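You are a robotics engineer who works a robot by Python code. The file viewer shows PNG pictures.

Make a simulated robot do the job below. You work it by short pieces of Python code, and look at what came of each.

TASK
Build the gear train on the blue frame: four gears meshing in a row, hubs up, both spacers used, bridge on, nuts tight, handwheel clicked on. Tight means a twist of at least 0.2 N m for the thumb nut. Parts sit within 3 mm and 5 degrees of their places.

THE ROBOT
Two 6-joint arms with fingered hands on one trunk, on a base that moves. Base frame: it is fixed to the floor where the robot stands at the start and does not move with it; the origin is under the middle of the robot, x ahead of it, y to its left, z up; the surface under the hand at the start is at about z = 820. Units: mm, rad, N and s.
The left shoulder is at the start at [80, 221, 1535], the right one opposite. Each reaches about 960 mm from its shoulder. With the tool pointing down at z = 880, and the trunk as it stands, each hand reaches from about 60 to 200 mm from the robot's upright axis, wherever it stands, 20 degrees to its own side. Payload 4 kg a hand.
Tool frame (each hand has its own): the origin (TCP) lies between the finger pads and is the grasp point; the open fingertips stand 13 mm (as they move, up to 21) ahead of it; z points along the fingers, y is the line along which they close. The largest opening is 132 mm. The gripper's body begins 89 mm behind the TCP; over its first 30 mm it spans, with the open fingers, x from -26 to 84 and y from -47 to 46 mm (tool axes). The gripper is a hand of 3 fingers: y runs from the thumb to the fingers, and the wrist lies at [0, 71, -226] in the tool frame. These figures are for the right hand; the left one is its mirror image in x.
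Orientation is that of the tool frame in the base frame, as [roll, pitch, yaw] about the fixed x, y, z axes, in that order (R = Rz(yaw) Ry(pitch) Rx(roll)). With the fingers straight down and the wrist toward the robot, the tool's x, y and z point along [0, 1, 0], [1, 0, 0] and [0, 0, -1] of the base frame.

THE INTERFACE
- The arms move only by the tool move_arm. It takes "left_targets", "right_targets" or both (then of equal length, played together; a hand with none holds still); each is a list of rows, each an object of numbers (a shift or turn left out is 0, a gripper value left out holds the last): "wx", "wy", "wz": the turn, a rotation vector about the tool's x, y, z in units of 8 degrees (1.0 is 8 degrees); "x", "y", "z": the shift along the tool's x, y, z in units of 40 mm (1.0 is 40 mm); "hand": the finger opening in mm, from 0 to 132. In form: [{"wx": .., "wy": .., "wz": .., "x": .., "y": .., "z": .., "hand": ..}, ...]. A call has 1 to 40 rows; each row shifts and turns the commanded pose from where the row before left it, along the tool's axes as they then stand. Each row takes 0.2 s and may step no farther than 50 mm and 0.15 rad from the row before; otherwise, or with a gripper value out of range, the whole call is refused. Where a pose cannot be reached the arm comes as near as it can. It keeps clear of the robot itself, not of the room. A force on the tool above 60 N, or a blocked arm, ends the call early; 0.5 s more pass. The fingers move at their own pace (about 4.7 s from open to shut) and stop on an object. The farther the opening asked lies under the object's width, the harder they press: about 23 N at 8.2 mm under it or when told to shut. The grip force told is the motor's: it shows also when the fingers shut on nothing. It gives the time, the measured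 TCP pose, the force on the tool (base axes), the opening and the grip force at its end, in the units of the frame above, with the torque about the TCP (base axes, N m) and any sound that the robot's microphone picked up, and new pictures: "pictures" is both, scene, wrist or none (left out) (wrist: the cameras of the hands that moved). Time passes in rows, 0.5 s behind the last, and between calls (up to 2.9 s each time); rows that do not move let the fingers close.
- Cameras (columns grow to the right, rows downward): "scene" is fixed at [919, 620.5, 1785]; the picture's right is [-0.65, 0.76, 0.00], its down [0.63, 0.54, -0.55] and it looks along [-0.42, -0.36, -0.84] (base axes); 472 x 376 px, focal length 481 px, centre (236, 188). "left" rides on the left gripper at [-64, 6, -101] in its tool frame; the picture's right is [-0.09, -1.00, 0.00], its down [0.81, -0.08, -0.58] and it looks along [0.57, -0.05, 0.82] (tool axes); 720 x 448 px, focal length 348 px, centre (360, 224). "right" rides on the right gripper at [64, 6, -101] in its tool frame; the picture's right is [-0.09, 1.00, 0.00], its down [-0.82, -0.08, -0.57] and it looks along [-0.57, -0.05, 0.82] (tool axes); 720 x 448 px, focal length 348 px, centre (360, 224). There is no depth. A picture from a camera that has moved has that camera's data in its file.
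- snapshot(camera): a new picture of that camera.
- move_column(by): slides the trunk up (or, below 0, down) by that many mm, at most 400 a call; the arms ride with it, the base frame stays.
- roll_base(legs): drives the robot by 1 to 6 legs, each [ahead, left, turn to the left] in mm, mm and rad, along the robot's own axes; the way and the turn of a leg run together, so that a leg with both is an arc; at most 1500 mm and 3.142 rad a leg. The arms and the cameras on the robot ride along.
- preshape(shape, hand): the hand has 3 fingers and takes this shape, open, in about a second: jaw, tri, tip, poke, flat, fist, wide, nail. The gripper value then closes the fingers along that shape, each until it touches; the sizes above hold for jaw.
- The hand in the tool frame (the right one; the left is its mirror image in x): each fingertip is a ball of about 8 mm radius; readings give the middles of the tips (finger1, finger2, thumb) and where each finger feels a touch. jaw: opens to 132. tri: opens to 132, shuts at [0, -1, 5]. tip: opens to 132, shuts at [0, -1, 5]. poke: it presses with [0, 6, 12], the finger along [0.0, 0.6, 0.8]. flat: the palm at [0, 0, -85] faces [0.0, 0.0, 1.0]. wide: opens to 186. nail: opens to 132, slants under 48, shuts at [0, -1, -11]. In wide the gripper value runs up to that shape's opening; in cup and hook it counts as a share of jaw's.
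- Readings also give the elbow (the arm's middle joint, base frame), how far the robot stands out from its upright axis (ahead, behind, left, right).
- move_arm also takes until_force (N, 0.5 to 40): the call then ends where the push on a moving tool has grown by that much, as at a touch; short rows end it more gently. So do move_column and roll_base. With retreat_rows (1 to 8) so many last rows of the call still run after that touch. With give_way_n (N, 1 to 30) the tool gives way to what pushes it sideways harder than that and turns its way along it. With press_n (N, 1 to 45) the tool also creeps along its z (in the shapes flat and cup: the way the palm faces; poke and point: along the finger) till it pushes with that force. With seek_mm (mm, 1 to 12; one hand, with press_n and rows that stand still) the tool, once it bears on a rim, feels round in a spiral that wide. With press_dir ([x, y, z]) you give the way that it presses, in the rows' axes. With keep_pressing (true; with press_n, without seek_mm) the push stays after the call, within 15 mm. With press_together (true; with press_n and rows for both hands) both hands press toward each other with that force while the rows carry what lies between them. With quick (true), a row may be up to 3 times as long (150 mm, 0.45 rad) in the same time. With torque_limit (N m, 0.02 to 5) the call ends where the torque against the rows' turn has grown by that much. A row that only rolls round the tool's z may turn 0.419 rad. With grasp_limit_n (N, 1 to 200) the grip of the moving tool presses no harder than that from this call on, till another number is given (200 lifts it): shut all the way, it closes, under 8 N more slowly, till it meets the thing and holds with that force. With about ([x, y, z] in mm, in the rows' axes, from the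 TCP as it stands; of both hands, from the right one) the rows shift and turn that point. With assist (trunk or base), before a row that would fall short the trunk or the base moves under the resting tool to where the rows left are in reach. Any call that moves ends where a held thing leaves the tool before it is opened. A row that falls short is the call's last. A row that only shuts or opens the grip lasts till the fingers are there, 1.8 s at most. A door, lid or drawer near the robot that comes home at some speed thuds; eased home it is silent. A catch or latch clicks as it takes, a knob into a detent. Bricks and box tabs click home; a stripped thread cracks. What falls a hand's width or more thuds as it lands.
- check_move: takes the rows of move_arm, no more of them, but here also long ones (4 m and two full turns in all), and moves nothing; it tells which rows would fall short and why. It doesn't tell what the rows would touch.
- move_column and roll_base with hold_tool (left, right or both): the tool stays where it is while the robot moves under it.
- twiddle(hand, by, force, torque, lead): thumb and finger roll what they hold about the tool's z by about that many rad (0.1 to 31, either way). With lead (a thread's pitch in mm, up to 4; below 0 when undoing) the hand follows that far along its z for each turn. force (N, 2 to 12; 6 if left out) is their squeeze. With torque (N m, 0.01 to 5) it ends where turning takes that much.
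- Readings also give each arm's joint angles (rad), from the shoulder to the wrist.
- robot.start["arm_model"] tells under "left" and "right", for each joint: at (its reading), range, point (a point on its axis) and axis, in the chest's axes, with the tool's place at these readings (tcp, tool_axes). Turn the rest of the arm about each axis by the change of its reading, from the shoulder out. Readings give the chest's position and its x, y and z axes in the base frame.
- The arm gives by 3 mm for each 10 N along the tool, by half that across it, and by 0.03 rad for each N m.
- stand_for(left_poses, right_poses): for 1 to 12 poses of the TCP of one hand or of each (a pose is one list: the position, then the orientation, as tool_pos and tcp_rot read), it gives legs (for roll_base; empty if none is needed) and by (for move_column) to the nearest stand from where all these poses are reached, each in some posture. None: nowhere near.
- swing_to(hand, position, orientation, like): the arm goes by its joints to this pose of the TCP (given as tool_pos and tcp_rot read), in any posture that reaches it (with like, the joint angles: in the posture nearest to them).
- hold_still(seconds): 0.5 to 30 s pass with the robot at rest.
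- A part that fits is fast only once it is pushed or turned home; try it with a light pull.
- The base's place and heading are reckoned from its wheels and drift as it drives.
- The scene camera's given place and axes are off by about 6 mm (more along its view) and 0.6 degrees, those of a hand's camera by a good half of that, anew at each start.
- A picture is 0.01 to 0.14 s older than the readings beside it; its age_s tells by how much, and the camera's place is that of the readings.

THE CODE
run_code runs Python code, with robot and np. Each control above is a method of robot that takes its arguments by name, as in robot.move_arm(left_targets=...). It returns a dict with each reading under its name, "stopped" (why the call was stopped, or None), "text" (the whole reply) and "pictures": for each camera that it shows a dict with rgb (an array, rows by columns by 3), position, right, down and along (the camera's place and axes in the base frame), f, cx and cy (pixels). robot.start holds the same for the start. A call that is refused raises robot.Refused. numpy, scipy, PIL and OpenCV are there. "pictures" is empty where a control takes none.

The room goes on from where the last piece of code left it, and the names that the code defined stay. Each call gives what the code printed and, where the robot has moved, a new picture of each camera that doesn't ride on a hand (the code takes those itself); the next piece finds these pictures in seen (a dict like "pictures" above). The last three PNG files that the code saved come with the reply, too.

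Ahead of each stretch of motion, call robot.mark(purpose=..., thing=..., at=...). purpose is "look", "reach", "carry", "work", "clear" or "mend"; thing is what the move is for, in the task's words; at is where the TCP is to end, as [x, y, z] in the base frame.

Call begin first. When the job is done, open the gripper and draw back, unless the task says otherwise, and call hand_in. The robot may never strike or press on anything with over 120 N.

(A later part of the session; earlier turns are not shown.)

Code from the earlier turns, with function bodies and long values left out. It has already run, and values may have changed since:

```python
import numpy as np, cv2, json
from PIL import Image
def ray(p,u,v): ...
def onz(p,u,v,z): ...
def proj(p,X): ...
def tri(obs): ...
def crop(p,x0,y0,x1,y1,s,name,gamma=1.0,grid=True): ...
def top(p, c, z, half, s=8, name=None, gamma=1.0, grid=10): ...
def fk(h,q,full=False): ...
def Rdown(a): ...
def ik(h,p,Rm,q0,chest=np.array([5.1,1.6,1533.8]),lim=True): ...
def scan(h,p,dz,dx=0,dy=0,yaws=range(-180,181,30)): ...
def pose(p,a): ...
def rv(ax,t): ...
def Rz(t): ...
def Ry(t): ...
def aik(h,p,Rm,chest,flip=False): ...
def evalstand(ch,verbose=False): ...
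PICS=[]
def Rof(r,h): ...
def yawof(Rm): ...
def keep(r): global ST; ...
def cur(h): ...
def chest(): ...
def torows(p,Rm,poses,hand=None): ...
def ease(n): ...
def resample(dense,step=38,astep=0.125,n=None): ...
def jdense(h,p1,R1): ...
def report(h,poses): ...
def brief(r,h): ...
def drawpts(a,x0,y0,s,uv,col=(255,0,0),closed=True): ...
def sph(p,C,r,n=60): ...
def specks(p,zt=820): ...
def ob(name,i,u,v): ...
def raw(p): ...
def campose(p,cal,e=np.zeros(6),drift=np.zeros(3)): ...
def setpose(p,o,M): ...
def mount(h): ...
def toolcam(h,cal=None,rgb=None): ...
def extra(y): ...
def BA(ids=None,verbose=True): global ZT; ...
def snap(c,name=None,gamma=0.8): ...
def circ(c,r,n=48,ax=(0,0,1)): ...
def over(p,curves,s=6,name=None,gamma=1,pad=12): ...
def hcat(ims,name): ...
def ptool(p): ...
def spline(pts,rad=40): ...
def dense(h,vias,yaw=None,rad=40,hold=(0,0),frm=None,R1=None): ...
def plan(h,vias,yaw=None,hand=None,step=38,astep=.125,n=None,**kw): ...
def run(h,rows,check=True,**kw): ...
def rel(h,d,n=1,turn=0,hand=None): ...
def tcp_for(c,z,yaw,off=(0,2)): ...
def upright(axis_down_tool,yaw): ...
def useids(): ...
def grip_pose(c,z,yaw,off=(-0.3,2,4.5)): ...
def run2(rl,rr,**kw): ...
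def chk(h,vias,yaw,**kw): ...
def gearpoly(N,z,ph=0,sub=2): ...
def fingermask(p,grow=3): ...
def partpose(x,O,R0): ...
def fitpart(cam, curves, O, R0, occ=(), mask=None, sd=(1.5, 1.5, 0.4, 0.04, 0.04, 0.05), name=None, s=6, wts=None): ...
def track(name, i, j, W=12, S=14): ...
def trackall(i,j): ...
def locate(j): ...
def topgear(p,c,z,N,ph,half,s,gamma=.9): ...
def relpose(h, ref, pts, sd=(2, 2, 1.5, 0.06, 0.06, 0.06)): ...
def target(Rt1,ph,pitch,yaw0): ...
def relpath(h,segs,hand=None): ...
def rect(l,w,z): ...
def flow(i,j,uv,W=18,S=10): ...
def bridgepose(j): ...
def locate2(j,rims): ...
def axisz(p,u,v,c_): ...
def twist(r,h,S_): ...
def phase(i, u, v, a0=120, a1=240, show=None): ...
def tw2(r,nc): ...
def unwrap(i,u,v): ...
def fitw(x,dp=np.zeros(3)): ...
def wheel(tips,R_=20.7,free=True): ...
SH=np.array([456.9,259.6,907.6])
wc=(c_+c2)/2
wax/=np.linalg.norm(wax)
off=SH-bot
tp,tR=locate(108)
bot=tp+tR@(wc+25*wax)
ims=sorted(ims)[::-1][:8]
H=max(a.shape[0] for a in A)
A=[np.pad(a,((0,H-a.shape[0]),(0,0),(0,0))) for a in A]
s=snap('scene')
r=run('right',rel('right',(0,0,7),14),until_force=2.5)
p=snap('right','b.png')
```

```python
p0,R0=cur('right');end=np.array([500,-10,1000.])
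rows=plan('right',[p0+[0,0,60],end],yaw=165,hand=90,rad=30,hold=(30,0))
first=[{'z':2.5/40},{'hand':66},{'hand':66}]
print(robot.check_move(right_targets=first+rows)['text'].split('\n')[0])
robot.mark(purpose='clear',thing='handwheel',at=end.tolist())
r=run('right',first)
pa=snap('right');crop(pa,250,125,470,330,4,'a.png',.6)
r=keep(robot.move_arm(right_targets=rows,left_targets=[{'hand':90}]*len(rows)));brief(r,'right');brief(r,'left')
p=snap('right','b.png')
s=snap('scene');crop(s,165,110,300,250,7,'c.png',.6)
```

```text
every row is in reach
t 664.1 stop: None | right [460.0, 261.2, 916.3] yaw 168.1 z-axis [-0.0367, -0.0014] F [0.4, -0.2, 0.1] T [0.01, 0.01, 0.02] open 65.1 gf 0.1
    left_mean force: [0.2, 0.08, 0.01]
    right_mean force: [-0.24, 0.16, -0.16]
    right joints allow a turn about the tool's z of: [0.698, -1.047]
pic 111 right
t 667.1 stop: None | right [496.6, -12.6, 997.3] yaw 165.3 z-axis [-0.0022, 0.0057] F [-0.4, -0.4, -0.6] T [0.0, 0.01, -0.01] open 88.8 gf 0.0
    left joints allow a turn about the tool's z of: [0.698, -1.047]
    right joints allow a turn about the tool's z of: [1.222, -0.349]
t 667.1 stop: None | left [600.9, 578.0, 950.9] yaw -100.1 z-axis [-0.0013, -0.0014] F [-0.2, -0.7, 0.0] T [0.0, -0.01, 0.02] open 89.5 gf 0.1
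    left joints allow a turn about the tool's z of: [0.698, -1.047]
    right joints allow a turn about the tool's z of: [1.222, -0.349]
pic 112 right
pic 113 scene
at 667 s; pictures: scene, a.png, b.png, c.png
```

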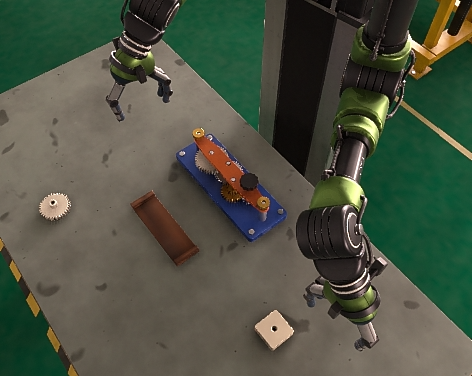

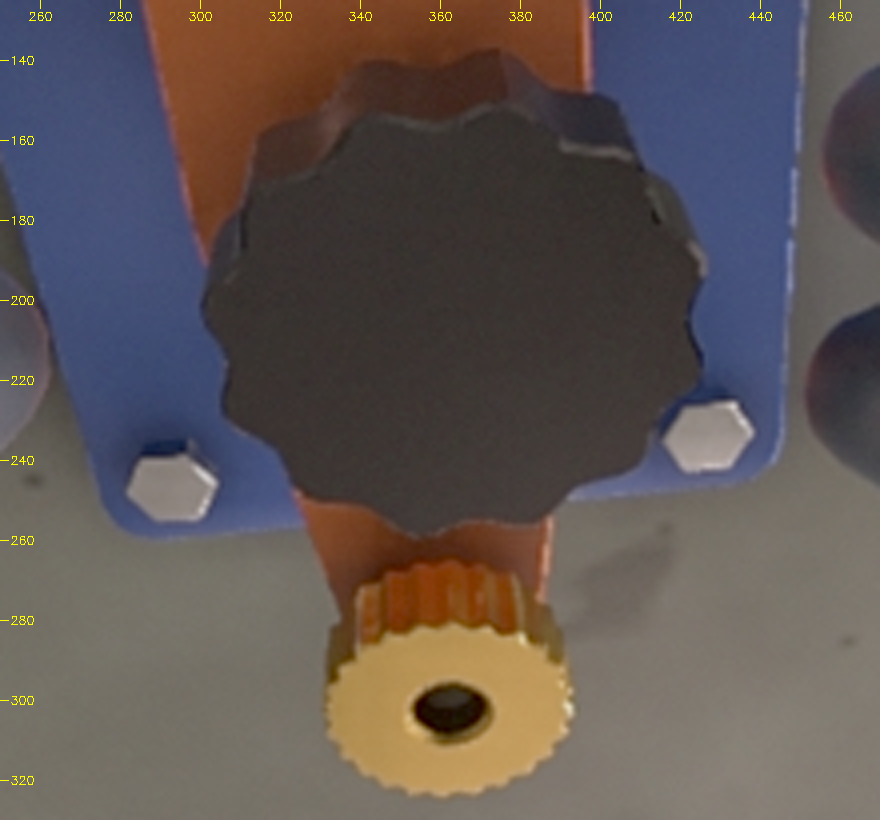

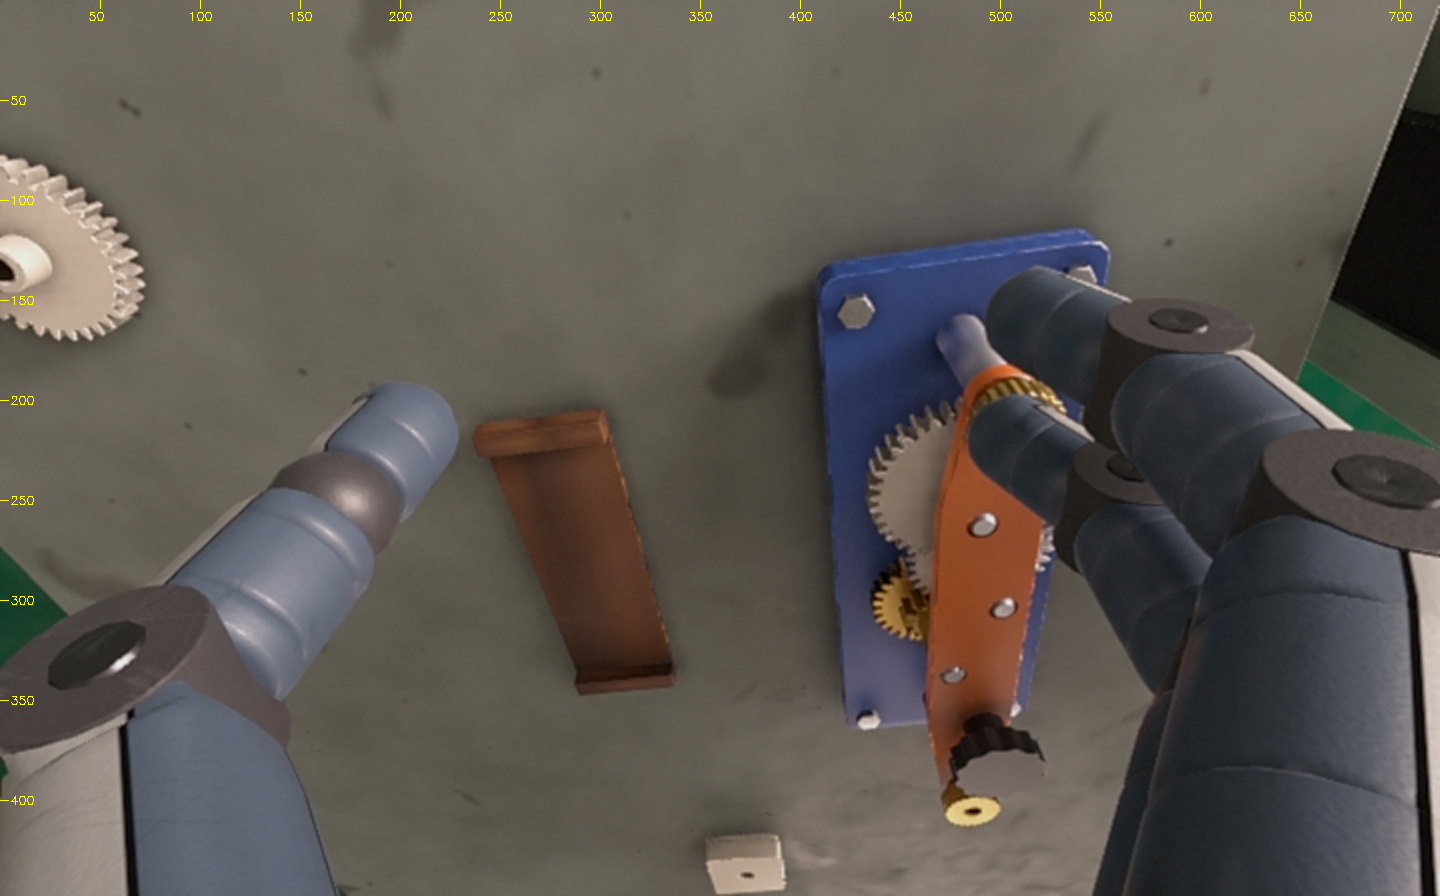

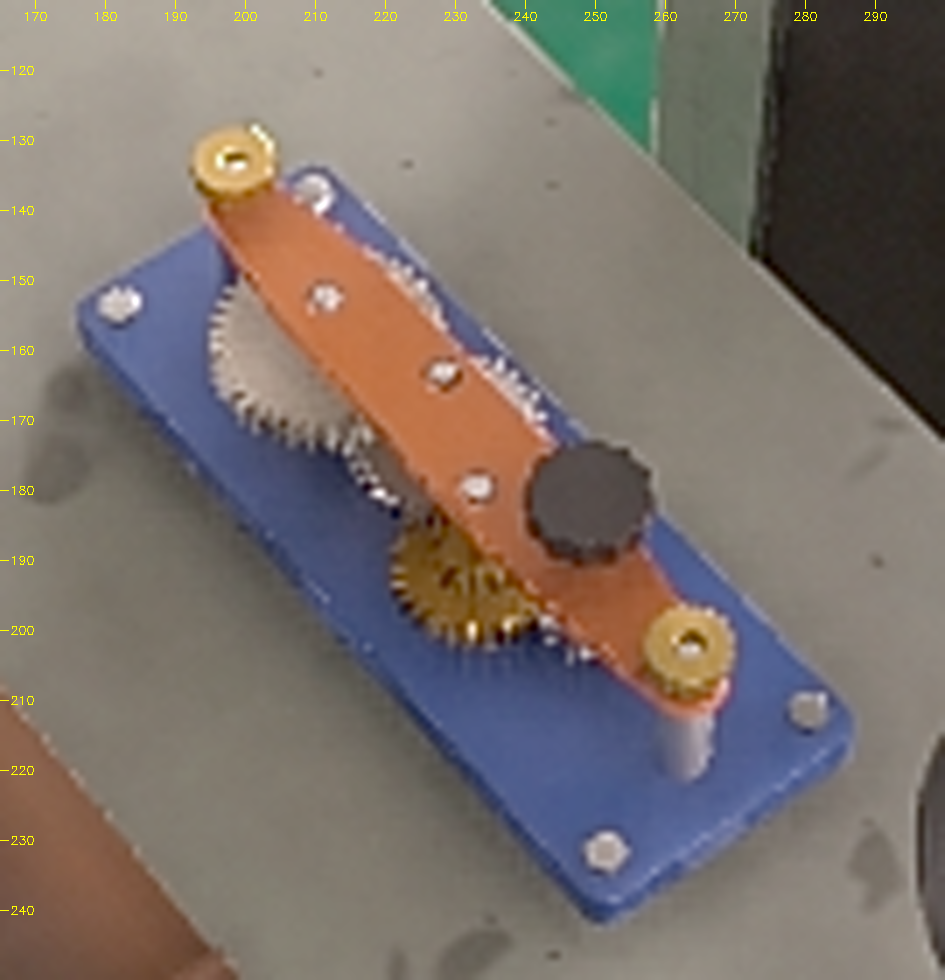

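```python
ob('nutLtop',111,362.2,303);ob('bolt4',111,292.8,247);ob('bolt3',111,427,234)
try:
    uv=flow(110,111,np.array([[304.5,73.5]]));print(uv)
except Exception as e: print(e)
tp,tR=locate(111)
c_,ax=wheel({0:(377,151.5),1:(408,163.5),2:(426.5,191),3:(425.8,218.5),4:(410,242),5:(383.5,256),6:(355,259.5),7:(326,250),8:(305.3,228),9:(300.2,201.5),10:(311.5,174),11:(340.5,154)},20.65)
print('wheel top',(tp+tR@c_).round(1),'tilt deg',np.degrees(np.arccos(-(tR@ax)[2])).round(1))
a=crop(PICS[0] if PICS[0]['cam']=='scene' else robot.start['pictures']['scene'],0,0,472,376,2,None,.8,False);b=crop(PICS[113],0,0,472,376,2,None,.8,False)
Image.fromarray(np.hstack([a,b])).save('a.png')
crop(PICS[112],440,320,550,425,8,'b.png',.6)
```

```text
only length-1 arrays can be converted to Python scalars
located 3 0.5594989982627112
20.65 [ 1.07  2.36 -1.83 14.82] [-0.01 -0.02  1.  ] 0.54
wheel top [457.  260.  918.9] tilt deg 1.1
at 667 s; pictures: a.png, b.png
```

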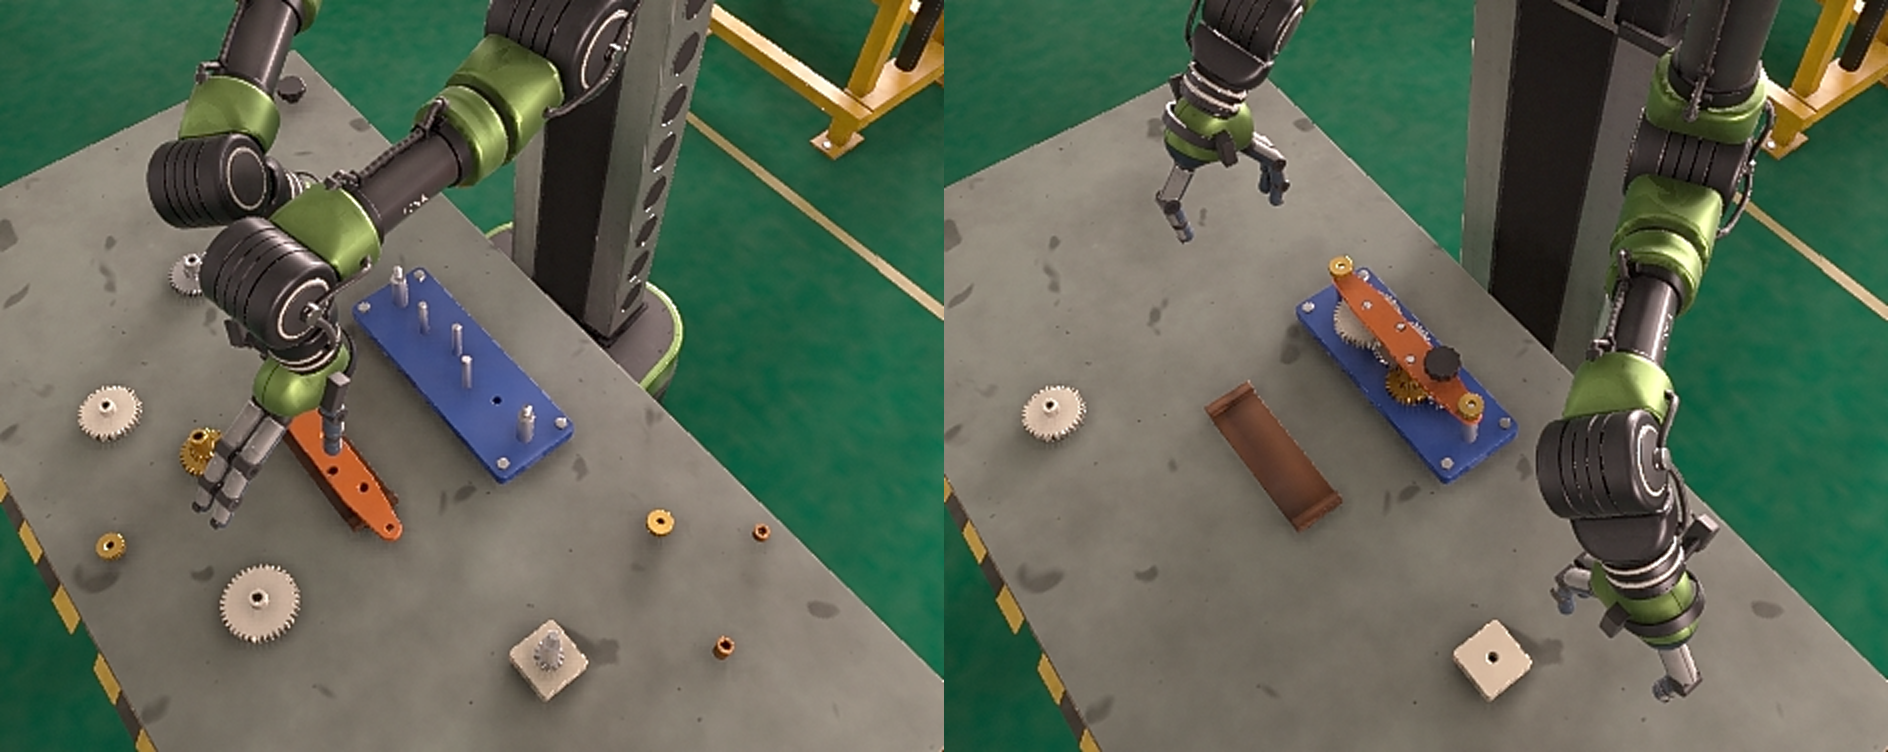

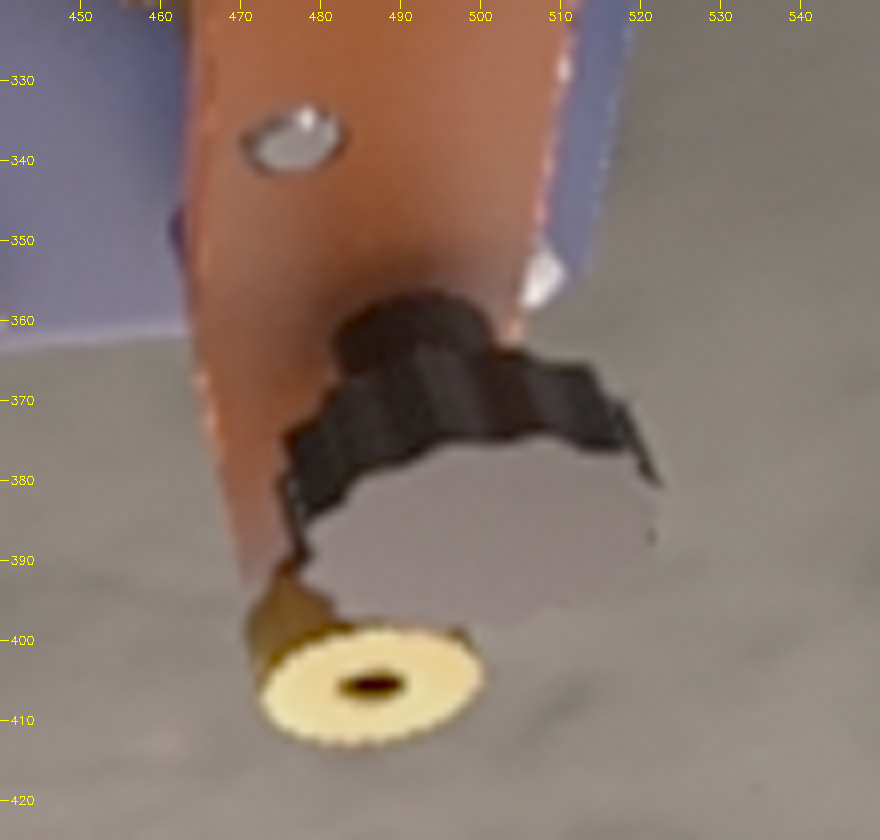

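Request:
hand_in()

```text
Handed in.
```

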